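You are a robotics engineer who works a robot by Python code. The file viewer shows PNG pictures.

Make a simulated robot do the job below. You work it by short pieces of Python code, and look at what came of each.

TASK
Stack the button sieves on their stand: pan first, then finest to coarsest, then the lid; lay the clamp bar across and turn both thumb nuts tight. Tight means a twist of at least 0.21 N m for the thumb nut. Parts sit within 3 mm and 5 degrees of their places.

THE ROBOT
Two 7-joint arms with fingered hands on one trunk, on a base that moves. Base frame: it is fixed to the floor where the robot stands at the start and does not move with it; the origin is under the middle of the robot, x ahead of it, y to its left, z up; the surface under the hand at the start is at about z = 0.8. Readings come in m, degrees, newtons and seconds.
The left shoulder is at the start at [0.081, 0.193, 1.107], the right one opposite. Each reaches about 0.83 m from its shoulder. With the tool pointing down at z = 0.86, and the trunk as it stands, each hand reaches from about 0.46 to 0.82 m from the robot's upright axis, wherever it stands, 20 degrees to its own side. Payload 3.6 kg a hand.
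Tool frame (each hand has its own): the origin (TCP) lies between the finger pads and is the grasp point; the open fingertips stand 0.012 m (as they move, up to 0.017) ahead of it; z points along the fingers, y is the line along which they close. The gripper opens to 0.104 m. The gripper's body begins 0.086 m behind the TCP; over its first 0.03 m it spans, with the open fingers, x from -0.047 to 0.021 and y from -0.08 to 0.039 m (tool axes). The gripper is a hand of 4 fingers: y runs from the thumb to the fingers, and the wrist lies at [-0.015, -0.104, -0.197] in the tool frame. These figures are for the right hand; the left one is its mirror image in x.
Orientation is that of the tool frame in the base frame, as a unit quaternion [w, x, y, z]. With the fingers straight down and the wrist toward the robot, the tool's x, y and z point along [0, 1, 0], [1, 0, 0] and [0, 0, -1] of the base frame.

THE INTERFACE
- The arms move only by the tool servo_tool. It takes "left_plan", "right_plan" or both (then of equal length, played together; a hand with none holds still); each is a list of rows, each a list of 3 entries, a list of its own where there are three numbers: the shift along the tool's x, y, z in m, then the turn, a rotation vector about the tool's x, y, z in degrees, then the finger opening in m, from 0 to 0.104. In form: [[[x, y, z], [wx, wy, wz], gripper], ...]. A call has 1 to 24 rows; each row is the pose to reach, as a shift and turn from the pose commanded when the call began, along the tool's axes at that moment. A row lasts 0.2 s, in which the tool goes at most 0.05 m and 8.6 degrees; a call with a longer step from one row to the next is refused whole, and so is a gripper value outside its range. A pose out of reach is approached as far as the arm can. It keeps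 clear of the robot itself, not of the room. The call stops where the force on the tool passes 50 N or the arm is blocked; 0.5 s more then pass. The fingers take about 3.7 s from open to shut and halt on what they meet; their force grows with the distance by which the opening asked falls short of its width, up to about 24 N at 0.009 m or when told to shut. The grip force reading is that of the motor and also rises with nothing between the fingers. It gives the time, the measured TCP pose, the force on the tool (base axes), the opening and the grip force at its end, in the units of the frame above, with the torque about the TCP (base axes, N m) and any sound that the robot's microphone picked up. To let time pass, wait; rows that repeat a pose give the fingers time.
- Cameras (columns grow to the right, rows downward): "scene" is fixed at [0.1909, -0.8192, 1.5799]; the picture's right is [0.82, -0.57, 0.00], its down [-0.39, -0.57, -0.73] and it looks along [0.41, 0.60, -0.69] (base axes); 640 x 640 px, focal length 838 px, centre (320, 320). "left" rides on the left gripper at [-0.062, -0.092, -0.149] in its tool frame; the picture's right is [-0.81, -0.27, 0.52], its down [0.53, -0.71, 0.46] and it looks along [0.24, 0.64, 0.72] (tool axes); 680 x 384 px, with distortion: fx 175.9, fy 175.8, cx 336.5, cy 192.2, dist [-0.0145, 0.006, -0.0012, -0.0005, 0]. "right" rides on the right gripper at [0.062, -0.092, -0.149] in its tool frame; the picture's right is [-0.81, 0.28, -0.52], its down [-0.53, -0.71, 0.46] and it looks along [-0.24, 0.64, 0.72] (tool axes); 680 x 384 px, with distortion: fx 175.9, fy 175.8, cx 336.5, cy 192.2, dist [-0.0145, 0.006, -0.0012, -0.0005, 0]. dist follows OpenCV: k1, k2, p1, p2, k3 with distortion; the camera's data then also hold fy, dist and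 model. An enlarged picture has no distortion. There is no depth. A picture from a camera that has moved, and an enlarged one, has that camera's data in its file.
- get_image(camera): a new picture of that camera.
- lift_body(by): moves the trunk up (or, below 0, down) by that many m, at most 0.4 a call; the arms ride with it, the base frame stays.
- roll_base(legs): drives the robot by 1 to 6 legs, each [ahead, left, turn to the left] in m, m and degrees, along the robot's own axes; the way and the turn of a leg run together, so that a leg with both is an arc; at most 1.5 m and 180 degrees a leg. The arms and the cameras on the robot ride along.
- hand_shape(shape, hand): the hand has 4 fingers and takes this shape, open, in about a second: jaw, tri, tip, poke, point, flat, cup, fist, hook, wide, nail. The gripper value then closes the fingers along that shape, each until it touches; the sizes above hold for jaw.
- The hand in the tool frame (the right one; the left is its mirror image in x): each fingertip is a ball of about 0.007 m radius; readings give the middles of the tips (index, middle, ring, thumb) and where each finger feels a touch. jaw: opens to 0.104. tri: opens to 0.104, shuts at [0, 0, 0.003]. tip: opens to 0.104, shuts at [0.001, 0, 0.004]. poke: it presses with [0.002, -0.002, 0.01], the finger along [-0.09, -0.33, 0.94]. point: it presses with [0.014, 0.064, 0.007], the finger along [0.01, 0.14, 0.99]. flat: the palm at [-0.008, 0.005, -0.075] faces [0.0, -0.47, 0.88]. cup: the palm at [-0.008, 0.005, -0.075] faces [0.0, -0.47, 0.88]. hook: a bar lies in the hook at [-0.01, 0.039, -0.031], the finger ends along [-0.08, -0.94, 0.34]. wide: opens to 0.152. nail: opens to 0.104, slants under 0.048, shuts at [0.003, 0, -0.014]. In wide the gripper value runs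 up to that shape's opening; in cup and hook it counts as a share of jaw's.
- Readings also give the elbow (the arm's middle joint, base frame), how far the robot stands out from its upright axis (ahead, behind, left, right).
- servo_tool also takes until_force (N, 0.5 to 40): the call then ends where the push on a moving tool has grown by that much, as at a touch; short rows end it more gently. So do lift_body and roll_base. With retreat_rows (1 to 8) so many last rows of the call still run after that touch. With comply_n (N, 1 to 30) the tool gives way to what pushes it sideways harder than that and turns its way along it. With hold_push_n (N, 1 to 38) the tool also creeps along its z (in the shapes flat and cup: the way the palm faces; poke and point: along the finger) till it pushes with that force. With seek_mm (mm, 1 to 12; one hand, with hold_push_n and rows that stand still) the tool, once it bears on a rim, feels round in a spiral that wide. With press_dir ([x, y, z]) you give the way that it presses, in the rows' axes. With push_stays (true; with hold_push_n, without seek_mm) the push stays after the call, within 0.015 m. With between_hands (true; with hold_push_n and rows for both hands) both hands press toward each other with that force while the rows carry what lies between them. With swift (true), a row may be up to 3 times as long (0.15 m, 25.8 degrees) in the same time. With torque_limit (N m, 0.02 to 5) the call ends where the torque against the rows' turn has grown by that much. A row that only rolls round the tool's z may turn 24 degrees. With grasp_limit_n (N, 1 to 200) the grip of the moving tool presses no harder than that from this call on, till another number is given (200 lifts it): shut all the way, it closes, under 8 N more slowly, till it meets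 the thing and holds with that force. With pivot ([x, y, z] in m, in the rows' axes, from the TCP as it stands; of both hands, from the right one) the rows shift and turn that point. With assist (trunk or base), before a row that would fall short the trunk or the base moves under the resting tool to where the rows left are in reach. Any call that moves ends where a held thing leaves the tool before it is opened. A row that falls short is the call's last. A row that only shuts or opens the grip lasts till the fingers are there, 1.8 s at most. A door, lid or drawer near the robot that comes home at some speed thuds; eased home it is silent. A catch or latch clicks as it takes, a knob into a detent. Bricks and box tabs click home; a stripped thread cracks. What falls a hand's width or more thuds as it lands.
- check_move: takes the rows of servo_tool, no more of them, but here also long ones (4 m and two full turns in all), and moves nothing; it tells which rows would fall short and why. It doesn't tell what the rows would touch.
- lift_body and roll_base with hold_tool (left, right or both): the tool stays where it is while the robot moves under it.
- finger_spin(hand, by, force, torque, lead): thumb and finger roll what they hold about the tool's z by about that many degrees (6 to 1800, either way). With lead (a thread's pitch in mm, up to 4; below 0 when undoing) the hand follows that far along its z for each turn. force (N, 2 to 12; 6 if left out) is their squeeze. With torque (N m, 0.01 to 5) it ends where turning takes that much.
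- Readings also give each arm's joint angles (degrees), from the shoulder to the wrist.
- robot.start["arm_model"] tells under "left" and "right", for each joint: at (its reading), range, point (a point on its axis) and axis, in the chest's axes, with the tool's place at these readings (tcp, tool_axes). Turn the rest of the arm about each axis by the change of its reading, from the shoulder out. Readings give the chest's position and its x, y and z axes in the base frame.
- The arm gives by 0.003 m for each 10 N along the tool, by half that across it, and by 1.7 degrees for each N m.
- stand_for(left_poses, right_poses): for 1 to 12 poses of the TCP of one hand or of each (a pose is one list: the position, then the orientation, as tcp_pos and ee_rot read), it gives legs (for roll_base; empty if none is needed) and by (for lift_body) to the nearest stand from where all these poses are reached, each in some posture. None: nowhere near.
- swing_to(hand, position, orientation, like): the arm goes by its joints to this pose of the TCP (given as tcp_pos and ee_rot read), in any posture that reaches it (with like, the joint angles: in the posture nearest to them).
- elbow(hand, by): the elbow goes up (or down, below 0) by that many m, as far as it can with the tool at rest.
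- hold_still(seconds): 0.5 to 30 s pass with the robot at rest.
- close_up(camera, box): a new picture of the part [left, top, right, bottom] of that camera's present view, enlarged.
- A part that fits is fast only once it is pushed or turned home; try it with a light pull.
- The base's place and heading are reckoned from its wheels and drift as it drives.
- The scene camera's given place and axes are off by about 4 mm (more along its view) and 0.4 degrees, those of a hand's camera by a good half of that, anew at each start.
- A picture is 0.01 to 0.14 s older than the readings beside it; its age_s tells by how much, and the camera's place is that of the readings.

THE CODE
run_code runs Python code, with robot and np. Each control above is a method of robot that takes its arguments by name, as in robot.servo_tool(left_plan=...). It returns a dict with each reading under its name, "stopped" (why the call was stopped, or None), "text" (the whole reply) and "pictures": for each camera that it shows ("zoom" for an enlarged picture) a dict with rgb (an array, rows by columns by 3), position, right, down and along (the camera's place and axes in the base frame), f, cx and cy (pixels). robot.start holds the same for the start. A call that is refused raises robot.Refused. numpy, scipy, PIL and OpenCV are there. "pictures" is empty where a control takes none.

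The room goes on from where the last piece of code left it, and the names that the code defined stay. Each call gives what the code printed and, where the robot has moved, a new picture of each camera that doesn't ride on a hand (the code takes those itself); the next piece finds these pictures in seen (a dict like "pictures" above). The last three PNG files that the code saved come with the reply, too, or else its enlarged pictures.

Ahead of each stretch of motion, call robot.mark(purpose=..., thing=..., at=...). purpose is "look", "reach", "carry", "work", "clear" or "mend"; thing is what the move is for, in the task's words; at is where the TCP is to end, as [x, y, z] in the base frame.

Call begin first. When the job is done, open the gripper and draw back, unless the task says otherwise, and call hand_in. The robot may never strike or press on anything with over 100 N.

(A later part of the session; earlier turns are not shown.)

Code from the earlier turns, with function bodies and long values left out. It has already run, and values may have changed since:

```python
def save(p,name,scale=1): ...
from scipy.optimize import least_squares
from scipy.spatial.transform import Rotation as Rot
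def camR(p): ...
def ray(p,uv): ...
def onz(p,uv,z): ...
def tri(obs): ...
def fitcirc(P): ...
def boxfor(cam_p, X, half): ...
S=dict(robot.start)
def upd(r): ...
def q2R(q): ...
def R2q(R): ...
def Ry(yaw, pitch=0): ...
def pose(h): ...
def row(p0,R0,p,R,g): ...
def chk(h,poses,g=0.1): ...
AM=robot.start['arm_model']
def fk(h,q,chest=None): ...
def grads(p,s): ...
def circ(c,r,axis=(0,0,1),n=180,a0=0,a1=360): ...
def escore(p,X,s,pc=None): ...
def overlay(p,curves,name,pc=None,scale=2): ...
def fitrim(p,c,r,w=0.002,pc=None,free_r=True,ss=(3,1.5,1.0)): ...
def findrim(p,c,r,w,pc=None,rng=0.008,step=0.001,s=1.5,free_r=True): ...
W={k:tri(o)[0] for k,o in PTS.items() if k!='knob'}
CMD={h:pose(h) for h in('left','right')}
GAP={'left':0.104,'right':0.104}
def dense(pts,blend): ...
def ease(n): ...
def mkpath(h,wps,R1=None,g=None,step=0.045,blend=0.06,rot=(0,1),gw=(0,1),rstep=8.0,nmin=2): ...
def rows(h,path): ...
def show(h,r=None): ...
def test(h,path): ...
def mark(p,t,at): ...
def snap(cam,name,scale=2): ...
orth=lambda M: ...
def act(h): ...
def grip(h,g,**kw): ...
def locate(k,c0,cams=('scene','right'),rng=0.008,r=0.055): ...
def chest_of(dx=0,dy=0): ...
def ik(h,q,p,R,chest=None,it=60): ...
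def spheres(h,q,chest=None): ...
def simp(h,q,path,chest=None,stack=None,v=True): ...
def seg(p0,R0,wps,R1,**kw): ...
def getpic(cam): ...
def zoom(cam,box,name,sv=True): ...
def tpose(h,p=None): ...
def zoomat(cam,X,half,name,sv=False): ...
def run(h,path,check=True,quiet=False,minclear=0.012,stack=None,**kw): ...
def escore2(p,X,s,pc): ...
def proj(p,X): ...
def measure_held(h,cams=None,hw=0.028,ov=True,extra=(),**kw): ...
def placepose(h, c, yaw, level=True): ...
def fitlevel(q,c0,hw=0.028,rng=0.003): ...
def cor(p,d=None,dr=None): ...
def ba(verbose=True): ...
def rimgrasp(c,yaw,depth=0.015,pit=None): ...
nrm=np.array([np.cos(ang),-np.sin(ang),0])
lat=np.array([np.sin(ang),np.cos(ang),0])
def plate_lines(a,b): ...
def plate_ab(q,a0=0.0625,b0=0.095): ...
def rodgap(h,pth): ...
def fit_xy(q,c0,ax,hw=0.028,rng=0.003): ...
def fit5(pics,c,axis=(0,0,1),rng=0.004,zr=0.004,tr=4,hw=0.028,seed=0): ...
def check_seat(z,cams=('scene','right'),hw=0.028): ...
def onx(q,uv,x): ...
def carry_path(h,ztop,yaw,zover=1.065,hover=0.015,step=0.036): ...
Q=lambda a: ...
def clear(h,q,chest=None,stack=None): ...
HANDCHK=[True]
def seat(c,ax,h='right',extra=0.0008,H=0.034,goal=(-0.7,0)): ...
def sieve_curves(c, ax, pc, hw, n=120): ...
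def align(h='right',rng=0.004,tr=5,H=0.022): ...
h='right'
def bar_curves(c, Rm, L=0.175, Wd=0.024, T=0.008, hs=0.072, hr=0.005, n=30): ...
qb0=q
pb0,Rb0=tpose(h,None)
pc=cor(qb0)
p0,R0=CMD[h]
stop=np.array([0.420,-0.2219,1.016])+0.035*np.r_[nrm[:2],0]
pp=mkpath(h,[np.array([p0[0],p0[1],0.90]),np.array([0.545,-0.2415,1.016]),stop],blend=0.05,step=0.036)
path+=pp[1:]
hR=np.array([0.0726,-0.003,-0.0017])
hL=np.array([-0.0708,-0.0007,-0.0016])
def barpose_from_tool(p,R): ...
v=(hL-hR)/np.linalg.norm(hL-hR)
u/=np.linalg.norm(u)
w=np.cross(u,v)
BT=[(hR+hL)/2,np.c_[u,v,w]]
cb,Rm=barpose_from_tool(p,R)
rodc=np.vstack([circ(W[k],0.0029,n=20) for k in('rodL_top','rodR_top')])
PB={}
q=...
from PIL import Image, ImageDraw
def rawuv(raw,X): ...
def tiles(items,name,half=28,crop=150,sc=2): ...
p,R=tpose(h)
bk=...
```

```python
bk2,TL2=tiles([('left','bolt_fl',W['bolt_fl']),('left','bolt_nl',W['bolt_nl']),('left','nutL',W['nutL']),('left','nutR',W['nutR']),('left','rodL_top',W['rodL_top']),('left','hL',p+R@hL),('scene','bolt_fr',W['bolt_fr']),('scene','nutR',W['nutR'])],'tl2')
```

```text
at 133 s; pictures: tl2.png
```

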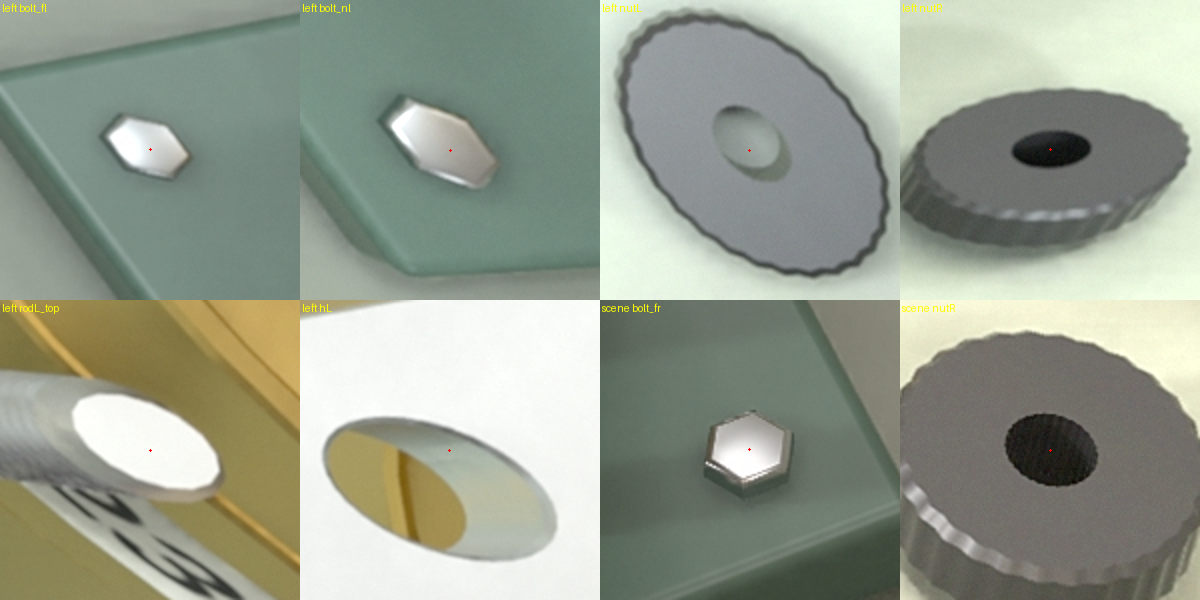

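```python
def corx(q,e):
    pc=cor(q)
    if q['cam']=='scene': return pc
    Q=Rot.from_rotvec(e[3:]).as_matrix(); R2=Q@pc['_R']; pc=dict(pc); pc.update(position=pc['position']+e[:3],right=R2[:,0],down=R2[:,1],along=R2[:,2],_R=R2); return pc
def joint(obs,free,extra=None,sp=0.002,sr=0.35,v=True,wsd=0.0003):
    cams=sorted(set(o[0] for o in obs)-{'scene'}); keys=sorted(set(o[1] for o in obs)); P0={k:np.array(free[k] if k in free else W[k]) for k in keys}
    x0=np.r_[np.zeros(6*len(cams)),np.concatenate([P0[k] for k in keys])]
    def un(x): return {c:x[6*i:6*i+6] for i,c in enumerate(cams)},{k:x[6*len(cams)+3*i:6*len(cams)+3*i+3] for i,k in enumerate(keys)}
    def res(x):
        E,P=un(x); r=[]
        for cam,k,(q,uv) in obs: r+=list((proj(corx(q,E.get(cam)),P[k])[0]-uv)/1.0)
        for c in cams: r+=list(E[c][:3]/sp)+list(E[c][3:]/np.radians(sr))
        for k in keys: r+=list((P[k]-P0[k])/(0.01 if k in free else wsd))
        if extra: r+=extra(P,E)
        return np.array(r)
    o=least_squares(res,x0,x_scale=1e-3); E,P=un(o.x); sd=np.sqrt(np.diag(np.linalg.inv(o.jac.T@o.jac))); _,SD=un(sd)
    if v:
        for c in cams: print(c,(E[c][:3]*1000).round(1),np.degrees(E[c][3:]).round(2))
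        for k in keys: print(k,P[k].round(4),'d',((P[k]-P0[k])*1000).round(1),'sd',(SD[k]*1000).round(1))
        print('res',res(o.x)[:2*len(obs)].round(1))
    return E,P
ob=[(c,k,bk(c,k,uv)) for c,k,uv in(('right','bolt_fr',(114,164)),('right','bolt_fl',(428,163.5)),('right','rodR_top',(713.5,162.5)),('right','nutL',(1029.5,156)),('right','hR',(154.5,451)),('right','hL',(451.5,462.5)),('scene','hR',(695.5,465)),('scene','rodR_top',(1047,449)))]
ob+=[(c,k,bk2(c,k,uv)) for c,k,uv in(('left','bolt_fl',(147.5,147)),('left','bolt_nl',(442,143)),('left','nutL',(752,143.5)),('left','nutR',(1051,149)),('left','rodL_top',(146,441.5)),('left','hL',(439.5,488.5)),('scene','bolt_fr',(749,447)),('scene','nutR',(1051,450)))]
E,P=joint(ob,{'hR':p+R@hR,'hL':p+R@hL},extra=lambda P,E:[(np.linalg.norm(P['hR']-P['hL'])-0.144)/0.0002,(np.linalg.norm(P['rodR_top']-P['rodL_top'])-0.144)/0.0002])
dR=P['hR']-P['rodR_top']; dL=P['hL']-P['rodL_top']; print(dR,dL)
```

```text
left [0.7 1.  1. ] [-0.04  0.13  0.03]
right [-3.2  1.1 -0.1] [ 0.29 -0.07 -0.15]
bolt_fl [ 0.4823 -0.1477  0.8139] d [-0.   0.2 -0. ] sd [0.2 0.2 0.3]
bolt_fr [ 0.4565 -0.3115  0.814 ] d [0.  0.1 0.1] sd [0.2 0.2 0.2]
bolt_nl [ 0.3837 -0.1321  0.8138] d [ 0.   0.2 -0. ] sd [0.2 0.2 0.3]
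hL [ 0.4638 -0.1561  1.0183] d [-1.9  2.8 -0.1] sd [0.3 0.2 0.4]
hR [ 0.4422 -0.2986  1.0172] d [-3.8  2.4 -1.4] sd [0.2 0.2 0.3]
nutL [ 0.4309 -0.0059  0.8134] d [-0.1 -0.2 -0. ] sd [0.2 0.2 0.3]
nutR [ 0.7168 -0.4544  0.8135] d [ 0. -0.  0.] sd [0.2 0.2 0.2]
rodL_top [ 0.4311 -0.1508  0.9954] d [ 0.2 -0.1  0. ] sd [0.2 0.2 0.3]
rodR_top [ 0.4087 -0.2931  0.9954] d [-0.1  0.1  0. ] sd [0.1 0.2 0.2]
res [ 0.  -0.  -0.1  0.1  0.4 -0.2  0.1  0.3 -0.2  0.3 -0.1 -0.4 -0.5 -0.2  0.7  0.3  0.3 -0.3  0.3 -0.3 -0.5  0.3 -0.   0.1 -0.1  0.4 -0.  -0.3  0.1
  0.4 -0.   0. ]
[ 0.0335 -0.0055  0.0218] [ 0.0327 -0.0053  0.0228]
at 133 s; pictures: none, as the robot has not moved
```

```python
def barcorr(P):
    a=P['hL']-P['hR']; b=P['rodL_top']-P['rodR_top']; a/=np.linalg.norm(a); b/=np.linalg.norm(b)
    return (P['rodL_top']+P['rodR_top']-P['hL']-P['hR'])/2,np.cross(a,b)
d,rv=barcorr(P); print(d,np.degrees(rv))
p0,R0=CMD[h]; R1=Rot.from_rotvec(rv).as_matrix()@R0
tgt=p0+d+[0,0,0.011]
path=mkpath(h,[np.r_[tgt[:2],p0[2]-0.004],tgt],R1=R1,blend=0.01,nmin=5)
for p_,_,_ in path: print(p_.round(4))
HANDCHK[0]=False
r=run(h,path,stack=0.974)
P1={k:P[k]+tgt-p0 for k in('hR','hL')}
def bartiles(P1):
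    return tiles([('right','bolt_fr',W['bolt_fr']),('right','bolt_fl',W['bolt_fl']),('right','hR',tpose(h)[0]+tpose(h)[1]@hR),('right','hL',tpose(h)[0]+tpose(h)[1]@hL),('right','nutL',W['nutL']),('scene','hR',P1['hR']),('left','bolt_fl',W['bolt_fl']),('left','bolt_nl',W['bolt_nl']),('left','nutL',W['nutL']),('left','nutR',W['nutR']),('left','hL',P1['hL'])],'tl1')
bk,TL=bartiles(P1)
```

```text
[-0.0331  0.0054 -0.0223] [-0.4032  0.0635 -0.3058]
[ 0.4503 -0.2267  1.0155]
[ 0.4407 -0.2251  1.0143]
[ 0.4278 -0.223   1.0125]
[ 0.4218 -0.222   1.0077]
[ 0.4215 -0.222   1.0047]
t 134.2 stopped: None | tcp [ 0.4204 -0.2226  1.0066] err mm [-1.1 -0.6  1.9] rot err [ 0.01  0.05 -0.37] F [0.0, 0.0, -0.5] T [0.0, 0.0, 0.01] gap 0.0191 grip 13.6
   elbow [0.2937, -0.3901, 1.2031] q [142.9, 73.7, -111.4, 116.4, 127.1, -111.8, -122.9] chest [0.1633, 0.0905, 1.176]
    {'right_touch': [[0.0098, 0.0111, 0.0038], [-0.0086, 0.0109, 0.0045], None, [0.0008, -0.0134, 0.0031]], "right joints allow a turn about the tool's z of": [140.0, -60.0]}
   actual [ 0.4208 -0.2233  1.0066] err mm [-0.7 -1.4  1.9] rot [-0.13  0.05 -0.16]
at 134 s; pictures: scene, tl1.png
```

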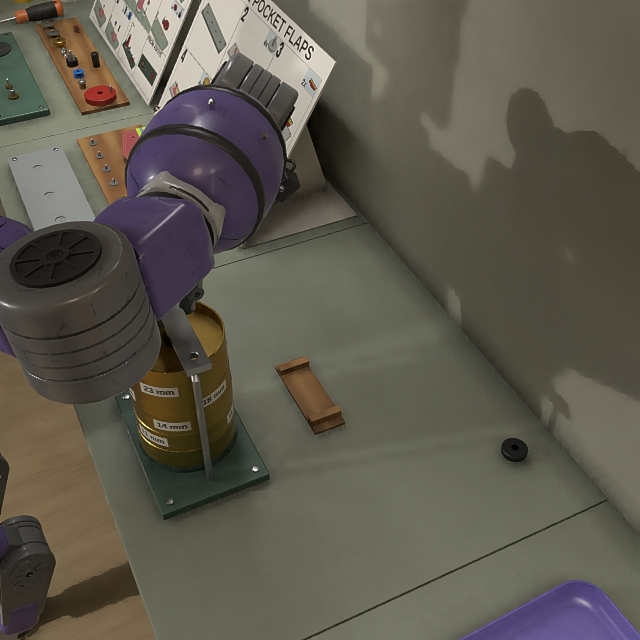

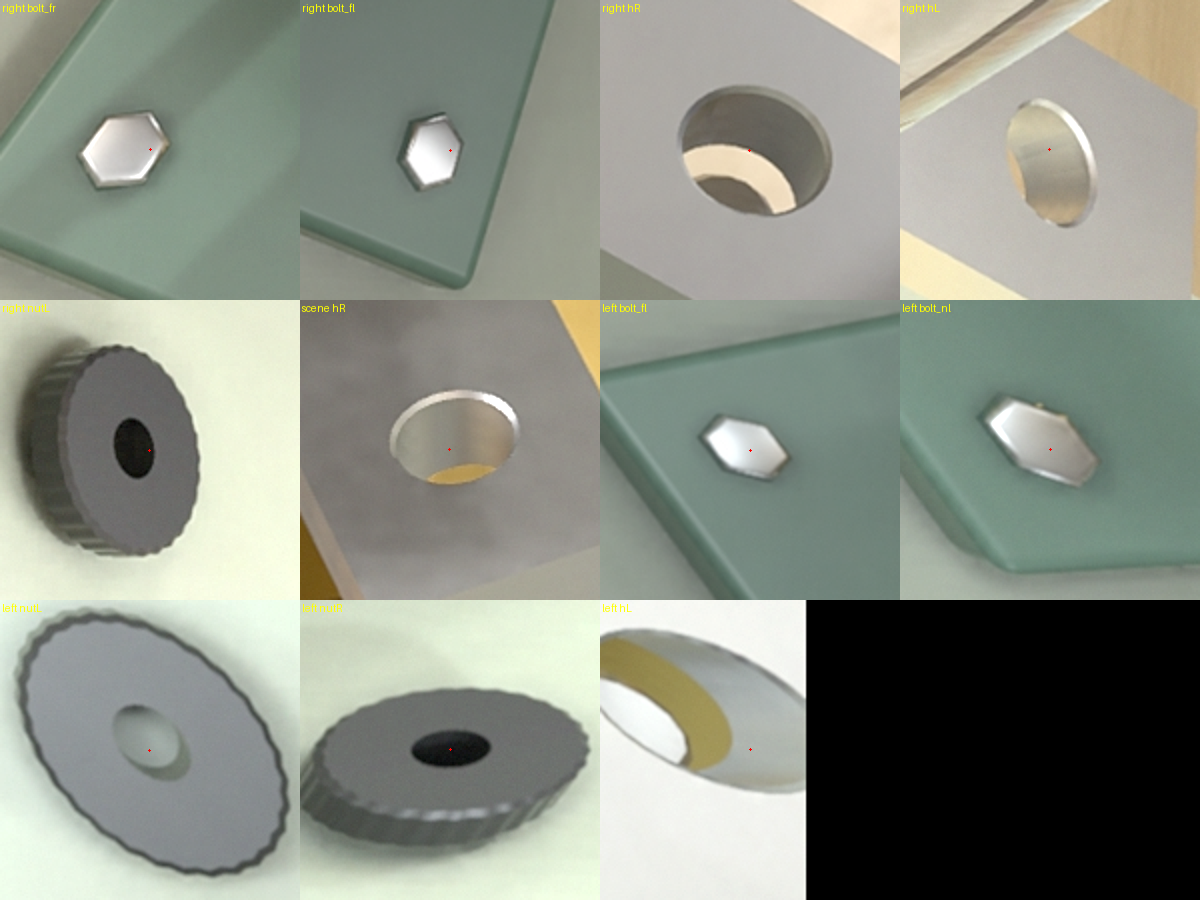

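```python
ob=[(c,k,bk(c,k,uv)) for c,k,uv in(('right','bolt_fr',(124,149)),('right','bolt_fl',(433,151)),('right','nutL',(134,448)),('right','hR',(755,151)),('right','hL',(1051.5,162.5)),('scene','hR',(455,437)),('left','bolt_fl',(746,447)),('left','bolt_nl',(1041,442)),('left','nutL',(151.5,743)),('left','nutR',(451.5,748.5)),('left','hL',(712,710.5)))]
for k in('rodR_top','rodL_top'): W[k]=P[k]
E,P=joint(ob,P1,extra=lambda P,E:[(np.linalg.norm(P['hR']-P['hL'])-0.144)/0.0002])
P.update({k:W[k] for k in('rodR_top','rodL_top')})
dR=P['hR']-P['rodR_top']; dL=P['hL']-P['rodL_top']; print(dR*1000,dL*1000)
```

```text
left [1.1 0.6 1.2] [-0.01  0.17  0.03]
right [-1.5  1.1 -0. ] [ 0.21 -0.16 -0.08]
bolt_fl [ 0.4824 -0.1477  0.8139] d [0.  0.1 0. ] sd [0.2 0.2 0.3]
bolt_fr [ 0.4565 -0.3117  0.8139] d [-0.  -0.1  0. ] sd [0.3 0.3 0.3]
bolt_nl [ 0.3836 -0.1321  0.8138] d [-0.   0.2 -0. ] sd [0.2 0.2 0.3]
hL [ 0.433  -0.1512  1.0073] d [ 2.3 -0.4  0.3] sd [0.5 0.4 0.6]
hR [ 0.4097 -0.2933  1.0071] d [ 0.6 -0.1  1.2] sd [0.2 0.3 0.4]
nutL [ 0.4309 -0.0059  0.8135] d [-0.  -0.2  0. ] sd [0.2 0.3 0.3]
nutR [ 0.7168 -0.4544  0.8134] d [0. 0. 0.] sd [0.3 0.3 0.3]
res [ 0.2  0.1 -0.2  0.  -0.   0.1  0.  -0.   0.  -0.2  0.   0.   0.2 -0.   0.3 -0.3 -0.6  0.4  0.   0.  -0.  -0.1]
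[ 0.956  -0.1962 11.6467] [ 1.9007 -0.3366 11.846 ]
at 134 s; pictures: none, as the robot has not moved
```

```python
v=P['hL']-P['hR']; v/=np.linalg.norm(v); u=np.cross(v,[0,0,1.]); u/=np.linalg.norm(u); Rm=np.c_[u,v,np.cross(u,v)]; cb=(P['hL']+P['hR'])/2
def holecv(k,rk): return [circ(P[k],0.005,n=40),circ(P[k]-[0,0,0.008],0.0046,n=40),circ(W[rk],0.0029,n=40),circ(W[rk]-[0,0,0.002],0.004,n=40),bar_curves(cb,Rm,n=120)[0]]
q=zoom('left',[680-100,270,680,326.5],'lz',False); overlay(q,holecv('hL','rodL_top'),'o_left.png',pc=corx(q,E['left']))
raw=getpic('right'); u_,v_=rawuv(raw,P['hR']); q=zoom('right',[u_-50,v_-28,u_+50,v_+28],'rz',False); overlay(q,holecv('hR','rodR_top'),'o_right.png',pc=corx(q,E['right']))
u_,v_=rawuv(raw,P['hL']); q=zoom('right',[u_-50,v_-28,u_+50,v_+28],'rz2',False); overlay(q,holecv('hL','rodL_top'),'o_right2.png',pc=corx(q,E['right']))
```

```text
at 134 s; pictures: o_left.png, o_right.png, o_right2.png
```

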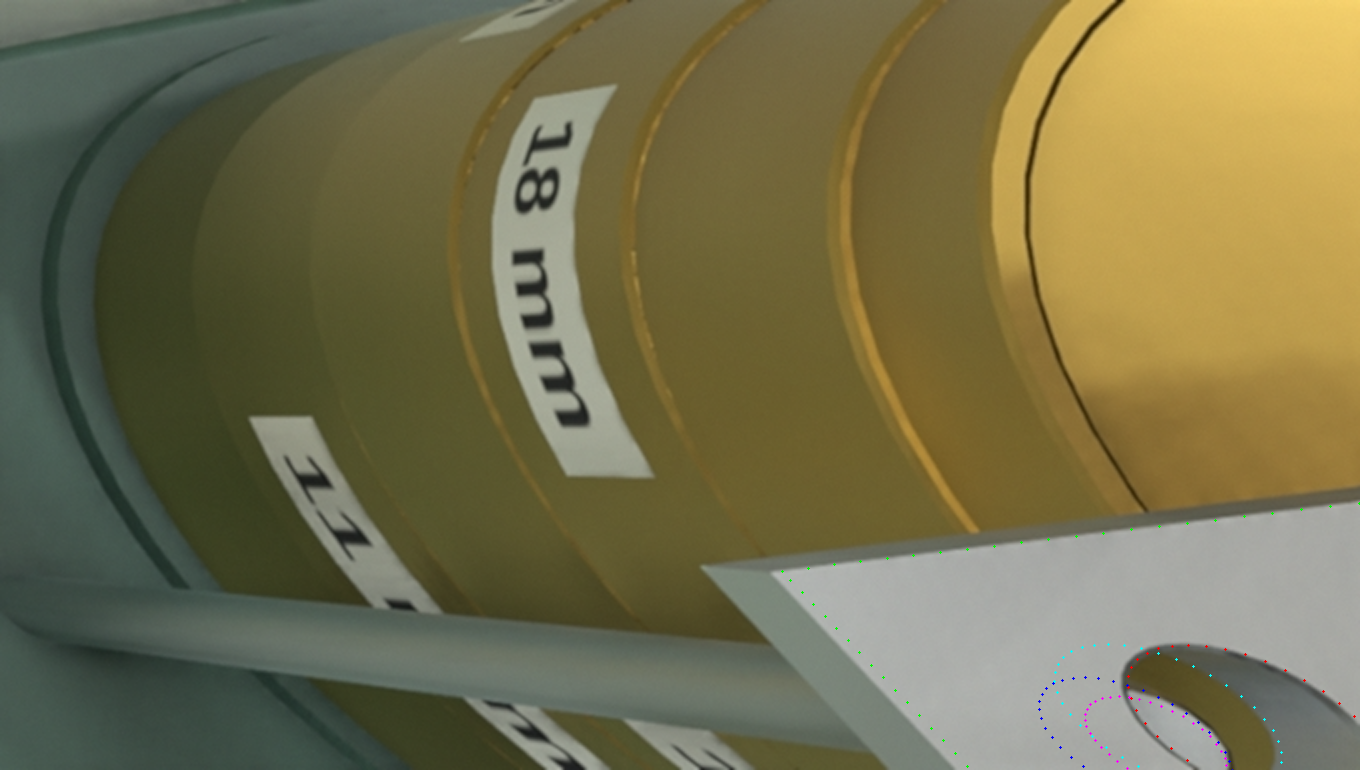

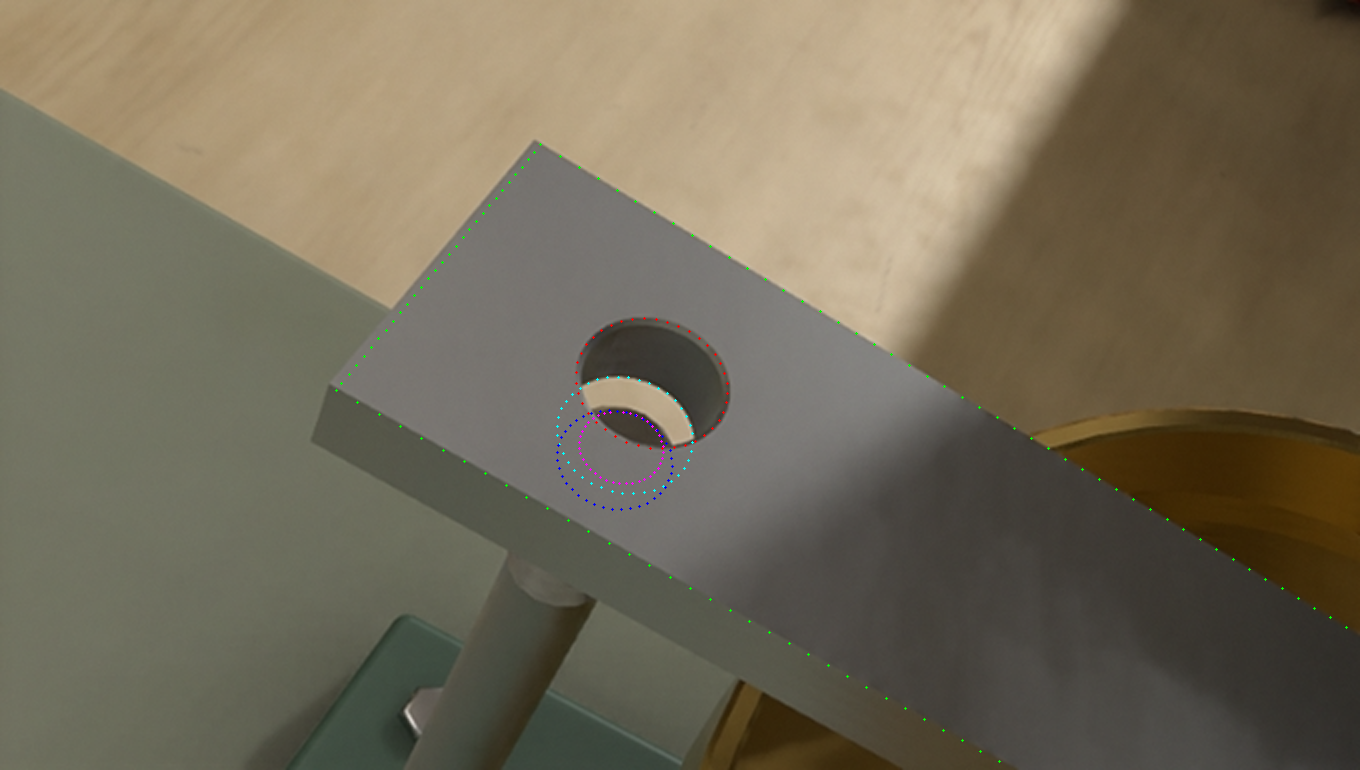

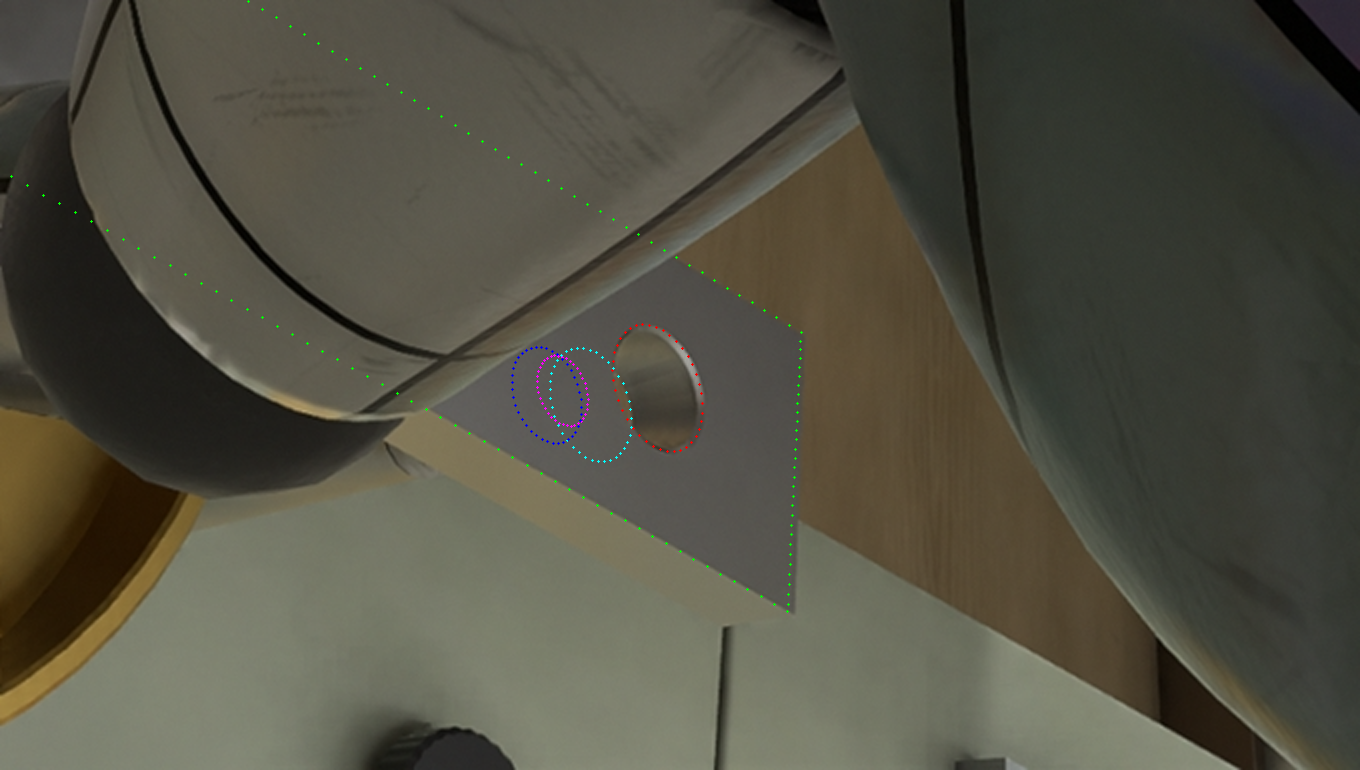

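```python
p0,R0=CMD[h]; R1=Rot.from_euler('z',0.2,degrees=True).as_matrix()@R0; d=np.array([-0.0014,0.0003,0])
path=[(p0+d+[0,0,-z],R1,0.0) for z in(0.0008,0.003,0.007,0.012,0.017,0.021,0.024,0.026,0.0275)]
r=run(h,path,check=False,until_force=3.5)
cbn=np.r_[(W['rodL_top']+W['rodR_top'])[:2]/2,0.982]
v=W['rodL_top']-W['rodR_top']; v/=np.linalg.norm(v); u=np.cross(v,[0,0,1.]); Rn=np.c_[u,v,np.cross(u,v)]
q=zoomat('scene',cbn,0.09,'bar_s'); overlay(q,bar_curves(cbn,Rn,L=0.176),'o_scene.png',pc=cor(q))
q=zoom('left',[680-140,285,680,364],'lz',False); overlay(q,bar_curves(cbn,Rn,L=0.176,n=90),'o_left.png',pc=corx(q,E['left']))
q=zoomat('right',cbn,0.09,'bar_r',sv=True)
```

```text
t 136.6 stopped: stopped in row 9 (right hand): the force on the tool changed by as much as was asked; the commanded pose now lies on the row's line, as far along as the tool got | tcp [ 0.4189 -0.2222  0.9802] err mm [-1.2 -0.5  3. ] rot err [-0.16  0.06  0.  ] F [0.3, 0.4, 0.8] T [-0.01, -0.01, 0.0] gap 0.0197 grip 14.1
   elbow [0.2927, -0.3944, 1.1949] q [139.4, 74.0, -112.1, 117.0, 123.8, -108.9, -124.7] chest [0.1632, 0.0906, 1.176]
    {'right_touch': [[0.0073, 0.0112, 0.0038], [-0.0087, 0.0107, 0.0029], None, [-0.0006, -0.0135, 0.0029]], "right joints allow a turn about the tool's z of": [140.0, -70.0], 'stopped in row 9 (right hand)': "the force on the tool changed by as much as was asked; the commanded pose now lies on the row's line, as far along as the tool got"}
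   actual [ 0.4212 -0.2218  0.9808] err mm [ 1.1 -0.1  3.7] rot [ 0.09 -0.03  0.1 ]
at 137 s; pictures: scene, o_scene.png, o_left.png, bar_r.png
```

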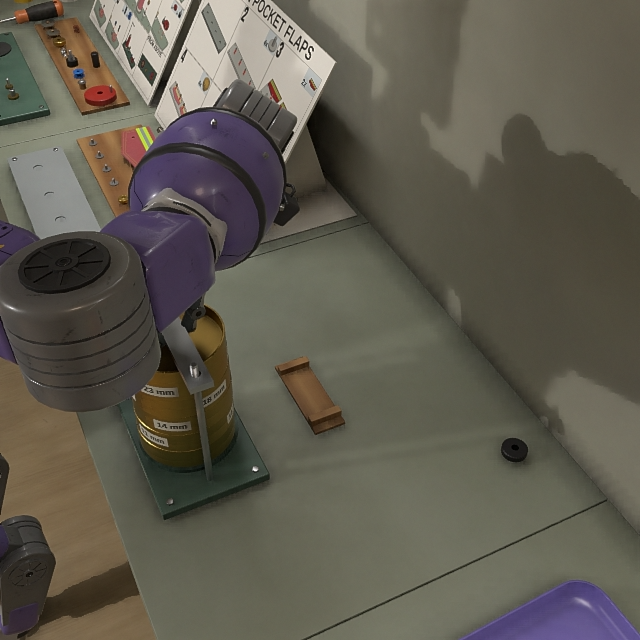

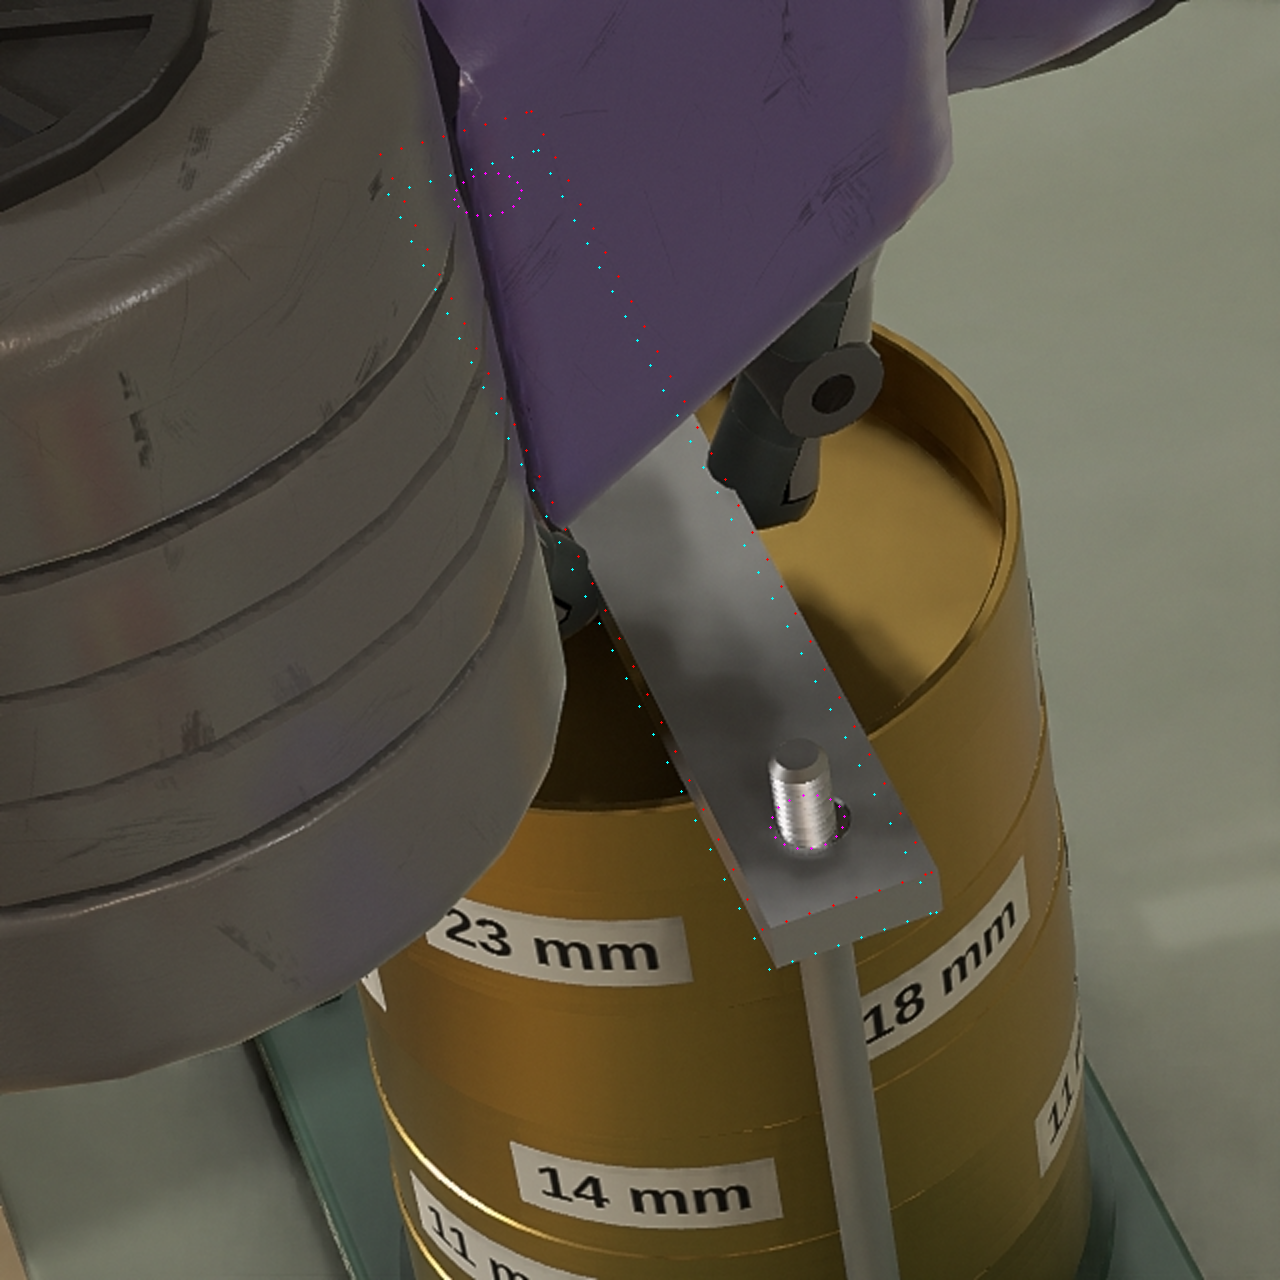

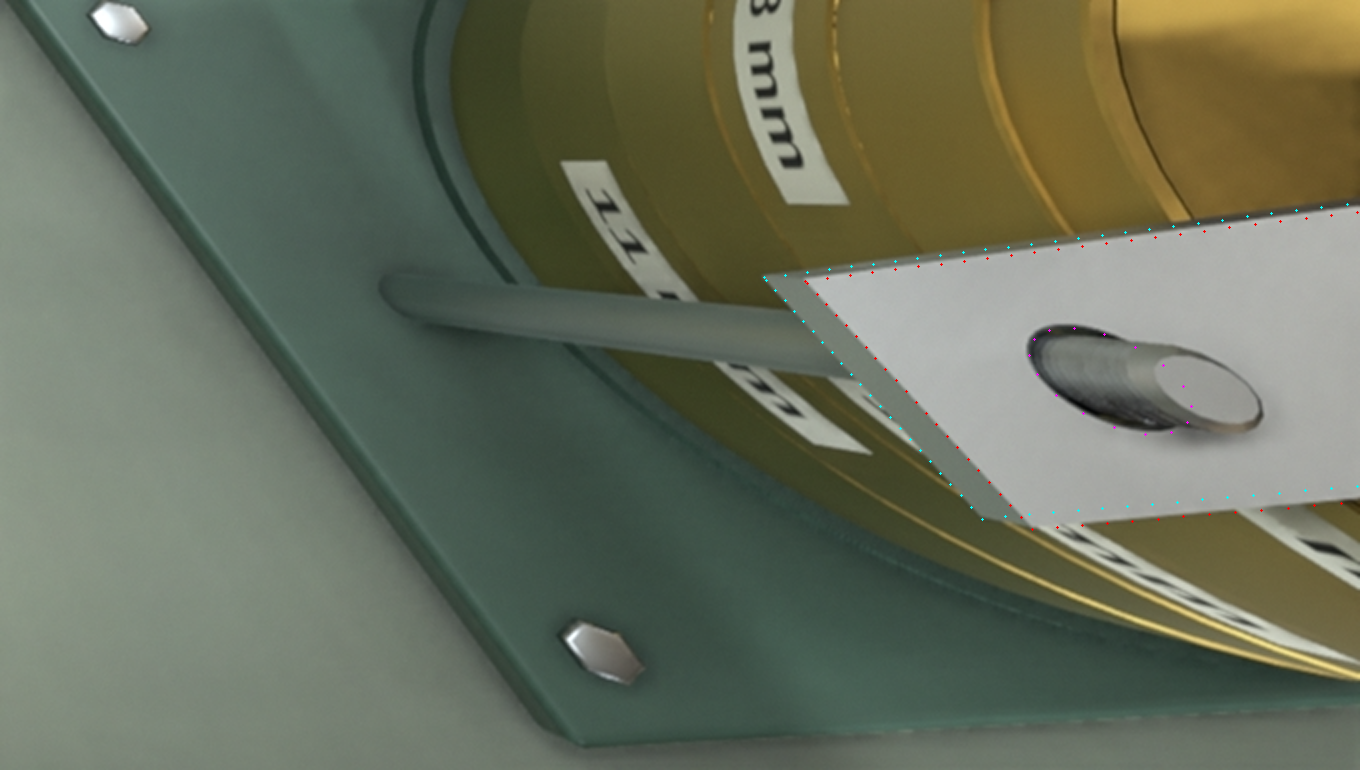

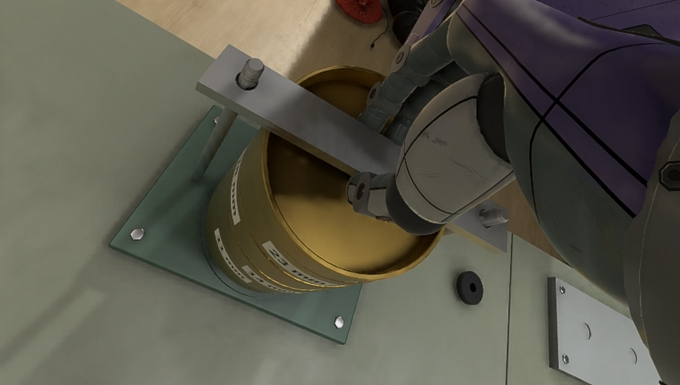

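```python
for hh in('left','right'): print([j['range'] for j in robot.start['arm_model'][hh]['joints']] if 'joints' in robot.start['arm_model'][hh] else robot.start['arm_model'][hh].keys())
p0,R0=CMD['right']
try: print(robot.check_move(right_plan=[[[0,0,-0.03],[0,0,20],0.03]])['text'])
except Exception as e: print(e)
```

```text
dict_keys(['at', 'range', 'point', 'axis', 'slides', 'tcp', 'tool_axes'])
dict_keys(['at', 'range', 'point', 'axis', 'slides', 'tcp', 'tool_axes'])
every row is in reach
right fingertips at the last pose, as now bent (base frame): [[0.402, -0.222, 1.007], [0.41, -0.207, 1.008], [0.435, -0.201, 1.076], [0.435, -0.231, 1.008]]
at 137 s; pictures: scene
```

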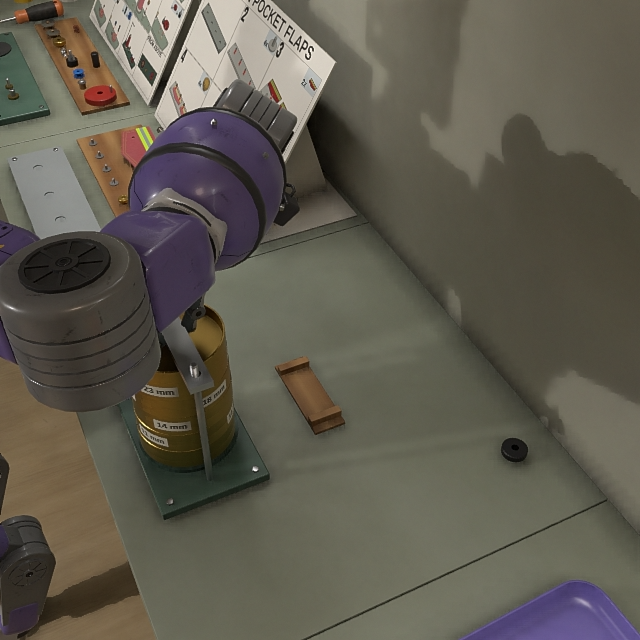

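```python
print(AM['left']['range'],AM['right']['range'])
def yawof(R): return np.degrees(np.arctan2(R[1,1],R[0,1]))
def ypath(p0,y0,wps,y1,g0,g1=None,n=None,step=0.045,rstep=8.2,blend=0.06,rot=(0,1),gw=(0,1),nmin=2):
    g1=g0 if g1 is None else g1; D,s=dense([np.array(p0)]+[np.array(w) for w in wps],blend); L=max(s[-1],1e-9)
    for n_ in ([n] if n else range(nmin,200)):
        u=ease(n_); ur=np.clip((u-rot[0])/(rot[1]-rot[0]),0,1)
        if np.diff(np.r_[0,u]).max()*L<=step and np.diff(np.r_[0,ur]).max()*abs(y1-y0)<=rstep: break
    ug=np.clip((u-gw[0])/(gw[1]-gw[0]),0,1)
    return [(np.array([np.interp(a*L,s,D[:,j]) for j in range(3)]),Ry(y0+(y1-y0)*b),g0+(g1-g0)*c) for a,b,c in zip(u,ur,ug)]
qR=np.array(S['right_joint angles']); qL=np.array(S['left_joint angles'])
nR=W['nutR']; nL=W['nutL']; rR=W['rodR_top']; rL=W['rodL_top']; HANDCHK[0]=False
up=lambda X,z:np.array([X[0],X[1],z])
for yp in(-35,-20,-5):
    print('RIGHT pick yaw',yp)
    q1=simp('right',qR,ypath([0.421,-0.222,1.02],171,[up([0.56,-0.33],1.02),up(nR,0.90),up(nR,0.813)],yp,0,rstep=5,rot=(0,0.75)),stack=0.982)
    for yr in(30,60,90,120):
        q2=simp('right',q1,ypath(up(nR,0.813),yp,[up(nR,0.9),up([0.52,-0.35],1.03),up(rR,1.03),up(rR,0.996)],yr,0,rstep=5,rot=(0.2,0.85)),stack=0.982)
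for yp in(-20,-50,-80):
    print('LEFT pick yaw',yp)
    q1=simp('left',qL,ypath(CMD['left'][0],0,[up(nL,0.93),up(nL,0.813)],yp,0,rstep=5,rot=(0,0.75)),stack=0.982)
    for yr in(-30,-60,-90,-120):
        q2=simp('left',q1,ypath(up(nL,0.813),yp,[up(nL,1.03),up(rL,1.03),up(rL,0.996)],yr,0,rstep=5,rot=(0.2,0.85)),stack=0.982)
```

```text
[[-66.0, 170.0], [-23.0, 147.0], [-147.0, 147.0], [2.0, 144.0], [-164.0, 164.0], [-115.0, 115.0], [-172.0, 172.0]] [[-66.0, 170.0], [-23.0, 147.0], [-147.0, 147.0], [2.0, 144.0], [-164.0, 164.0], [-115.0, 115.0], [-172.0, 172.0]]
RIGHT pick yaw -35
   end [ 0.717 -0.454  0.813] q [ 116.   57. -124.   56.   78.  -31.   53.] elbow [ 0.372 -0.35   1.143] min clear 0.098 max err 0.0002
   end [ 0.409 -0.293  0.996] q [ 156.  125. -105.  133.   98.  -81.  -18.] elbow [ 0.066 -0.375  1.067] min clear 0.081 max err 0.0001
   end [ 0.409 -0.293  0.996] q [ 154.  116. -108.  121.  113.  -87.  -48.] elbow [ 0.098 -0.395  1.093] min clear 0.081 max err 0.0001
   end [ 0.409 -0.293  0.996] q [ 151.  105. -110.  112.  123.  -96.  -75.] elbow [ 0.142 -0.41   1.128] min clear 0.081 max err 0.0002
   end [ 0.409 -0.293  0.996] q [ 145.   95. -110.  108.  127. -105.  -99.] elbow [ 0.189 -0.415  1.158] min clear 0.081 max err 0.0002
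RIGHT pick yaw -20
   end [ 0.717 -0.454  0.813] q [ 114.   58. -123.   52.  101.  -25.   17.] elbow [ 0.367 -0.354  1.139] min clear 0.099 max err 0.0002
   end [ 0.409 -0.293  0.996] q [ 159.  125. -106.  133.   97.  -83.  -18.] elbow [ 0.07  -0.374  1.059] min clear 0.081 max err 0.0002
   end [ 0.409 -0.293  0.996] q [ 155.  116. -108.  121.  113.  -87.  -48.] elbow [ 0.099 -0.394  1.091] min clear 0.081 max err 0.0001
   end [ 0.409 -0.293  0.996] q [ 150.  105. -110.  112.  123.  -96.  -75.] elbow [ 0.142 -0.41   1.129] min clear 0.081 max err 0.0002
   end [ 0.409 -0.293  0.996] q [ 144.   95. -109.  108.  127. -105.  -99.] elbow [ 0.189 -0.415  1.158] min clear 0.081 max err 0.0002
RIGHT pick yaw -5
   end [ 0.717 -0.454  0.813] q [ 109.   57. -114.   42.  129.  -30.  -26.] elbow [ 0.369 -0.35   1.123] min clear 0.082 max err 0.0002
   end [ 0.409 -0.293  0.996] q [ 161.  125. -107.  133.   97.  -84.  -17.] elbow [ 0.072 -0.373  1.054] min clear 0.081 max err 0.0001
   end [ 0.409 -0.293  0.996] q [ 156.  116. -108.  121.  113.  -88.  -48.] elbow [ 0.099 -0.394  1.09 ] min clear 0.081 max err 0.0002
   end [ 0.409 -0.293  0.996] q [ 150.  105. -109.  112.  124.  -95.  -75.] elbow [ 0.142 -0.41   1.13 ] min clear 0.081 max err 0.0001
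   end [ 0.409 -0.293  0.996] q [ 144.   95. -109.  108.  127. -105.  -99.] elbow [ 0.189 -0.415  1.159] min clear 0.081 max err 0.0002
LEFT pick yaw -20
   end [ 0.431 -0.006  0.813] q [  96.    8. -107.  126.   24.  -95.  101.] elbow [0.465 0.303 1.038] min clear 0.137 max err 0.0002
   end [ 0.431 -0.151  0.996] q [114. -16. -83. 106.  51. -98.  86.] elbow [0.472 0.172 1.148] min clear 0.081 max err 0.0001
   end [ 0.431 -0.151  0.996] q [114.  -7. -82. 108.  58. -78.  56.] elbow [0.485 0.217 1.147] min clear 0.081 max err 0.0001
   end [ 0.431 -0.151  0.996] q [114.  -4. -81. 102.  78. -64.  16.] elbow [0.489 0.236 1.147] min clear 0.081 max err 0.0001
   end [ 0.431 -0.151  0.996] q [113.  -7. -80.  88. 101. -67. -28.] elbow [0.485 0.217 1.143] min clear 0.081 max err 0.0002
LEFT pick yaw -50
   end [ 0.431 -0.006  0.813] q [ 88.  20. -98. 127.  25. -74.  61.] elbow [0.438 0.367 1.01 ] min clear 0.148 max err 0.0001
   end [ 0.431 -0.151  0.996] q [ 110.  -16.  -81.  106.   48. -101.   83.] elbow [0.469 0.17  1.13 ] min clear 0.081 max err 0.0001
   end [ 0.431 -0.151  0.996] q [110.  -8. -80. 109.  56. -81.  54.] elbow [0.483 0.214 1.13 ] min clear 0.081 max err 0.0001
   end [ 0.431 -0.151  0.996] q [111.  -4. -79. 102.  76. -67.  15.] elbow [0.487 0.234 1.132] min clear 0.081 max err 0.0002
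   end [ 0.431 -0.151  0.996] q [111.  -8. -78.  88.  98. -70. -28.] elbow [0.484 0.215 1.132] min clear 0.081 max err 0.0001
LEFT pick yaw -80
   end [ 0.431 -0.006  0.813] q [ 83.  25. -87. 121.  47. -60.  15.] elbow [0.42  0.389 0.996] min clear 0.15 max err 0.0001
   end [ 0.431 -0.151  0.996] q [ 108.  -17.  -79.  106.   46. -103.   81.] elbow [0.467 0.167 1.118] min clear 0.081 max err 0.0001
   end [ 0.431 -0.151  0.996] q [107.  -8. -77. 109.  54. -84.  51.] elbow [0.48  0.211 1.113] min clear 0.081 max err 0.0001
   end [ 0.431 -0.151  0.996] q [107.  -5. -76. 102.  73. -71.  14.] elbow [0.484 0.229 1.112] min clear 0.081 max err 0.0001
   end [ 0.431 -0.151  0.996] q [107.  -9. -74.  88.  95. -74. -27.] elbow [0.48  0.211 1.116] min clear 0.081 max err 0.0002
at 137 s; pictures: none, as the robot has not moved
```

```python
h='right'; p0,R0=CMD[h]
mark('clear','clamp bar',[0.44,-0.235,1.02])
r=grip(h,0.036,quiet=True)
y0=yawof(R0); print(y0)
path=ypath(p0,y0,[p0+[0,0,0.03],[0.435,-0.232,1.022]],y0-10,0.036,rot=(0.4,1),blend=0.02,nmin=4)
r=run(h,path,stack=0.982)
mark('reach','thumb nuts',[nR[0],nR[1],0.813])
for hh in('right','left'):
    r=upd(robot.hand_shape(shape='tip',hand=hh)); GAP[hh]=0.104; print(r['stopped'],S[hh+'_fingertips'],S[hh+'_finger_gap'])
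print(CMD['left'][0],tpose('left')[0],yawof(CMD['left'][1]))
def nut_curves(c,ax=np.array([0,0,1.]),R_=0.015,T=0.009,H=0.0134,rh=0.008,n=40):
    return [circ(c,R_,ax,n=n),circ(c-T*ax,R_,ax,n=n),circ(c,0.004,ax,n=20),circ(c-H*ax,rh,ax,n=24)]
q=zoomat('scene',nR+[0.02,0,0],0.07,'nR_s'); t=np.linspace(-0.1,0.1,40)[:,None]
wl=np.r_[nR[:2]+(0.8393-nrm[:2]@nR[:2])*nrm[:2],0.7995]+t*np.r_[lat[:2],0]
overlay(q,nut_curves(nR)+[wl],'o_scene.png',pc=cor(q))
q=zoomat('left',nR+[0.02,0,0],0.08,'nR_l'); overlay(q,nut_curves(nR)+[wl],'o_left.png',pc=cor(q))
```

```text
171.0183917188408
t 139.4 stopped: None | tcp [ 0.4341 -0.231   1.0218] err mm [-0.9  1.  -0.2] rot err [-0.09 -0.07  0.02] F [0.2, 0.4, -0.7] T [0.01, -0.02, 0.02] gap 0.0362 grip 0.1
   elbow [0.2864, -0.3961, 1.2007] q [142.5, 74.8, -108.3, 111.0, 129.5, -112.5, -118.1] chest [0.1633, 0.0907, 1.176]
    {"right joints allow a turn about the tool's z of": [140.0, -70.0]}
   actual [ 0.4356 -0.2314  1.0203] err mm [ 0.6  0.6 -1.7] rot [-0.09 -0.16  0.18]
None [[0.0015, 0.058, 0.002], [-0.0093, -0.0037, -0.0429], [-0.0249, -0.0072, -0.055], [0.0003, -0.0588, 0.002]] 0.092
None [[-0.0008, 0.0582, 0.0019], [0.0087, -0.0033, -0.0456], [0.0249, -0.0068, -0.0503], [-0.0002, -0.0592, 0.0017]] 0.0976
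[0.5963 0.0679 1.214 ] [0.5952 0.0679 1.2137] 0.24314195355624393
at 144 s; pictures: scene, o_scene.png, o_left.png
```

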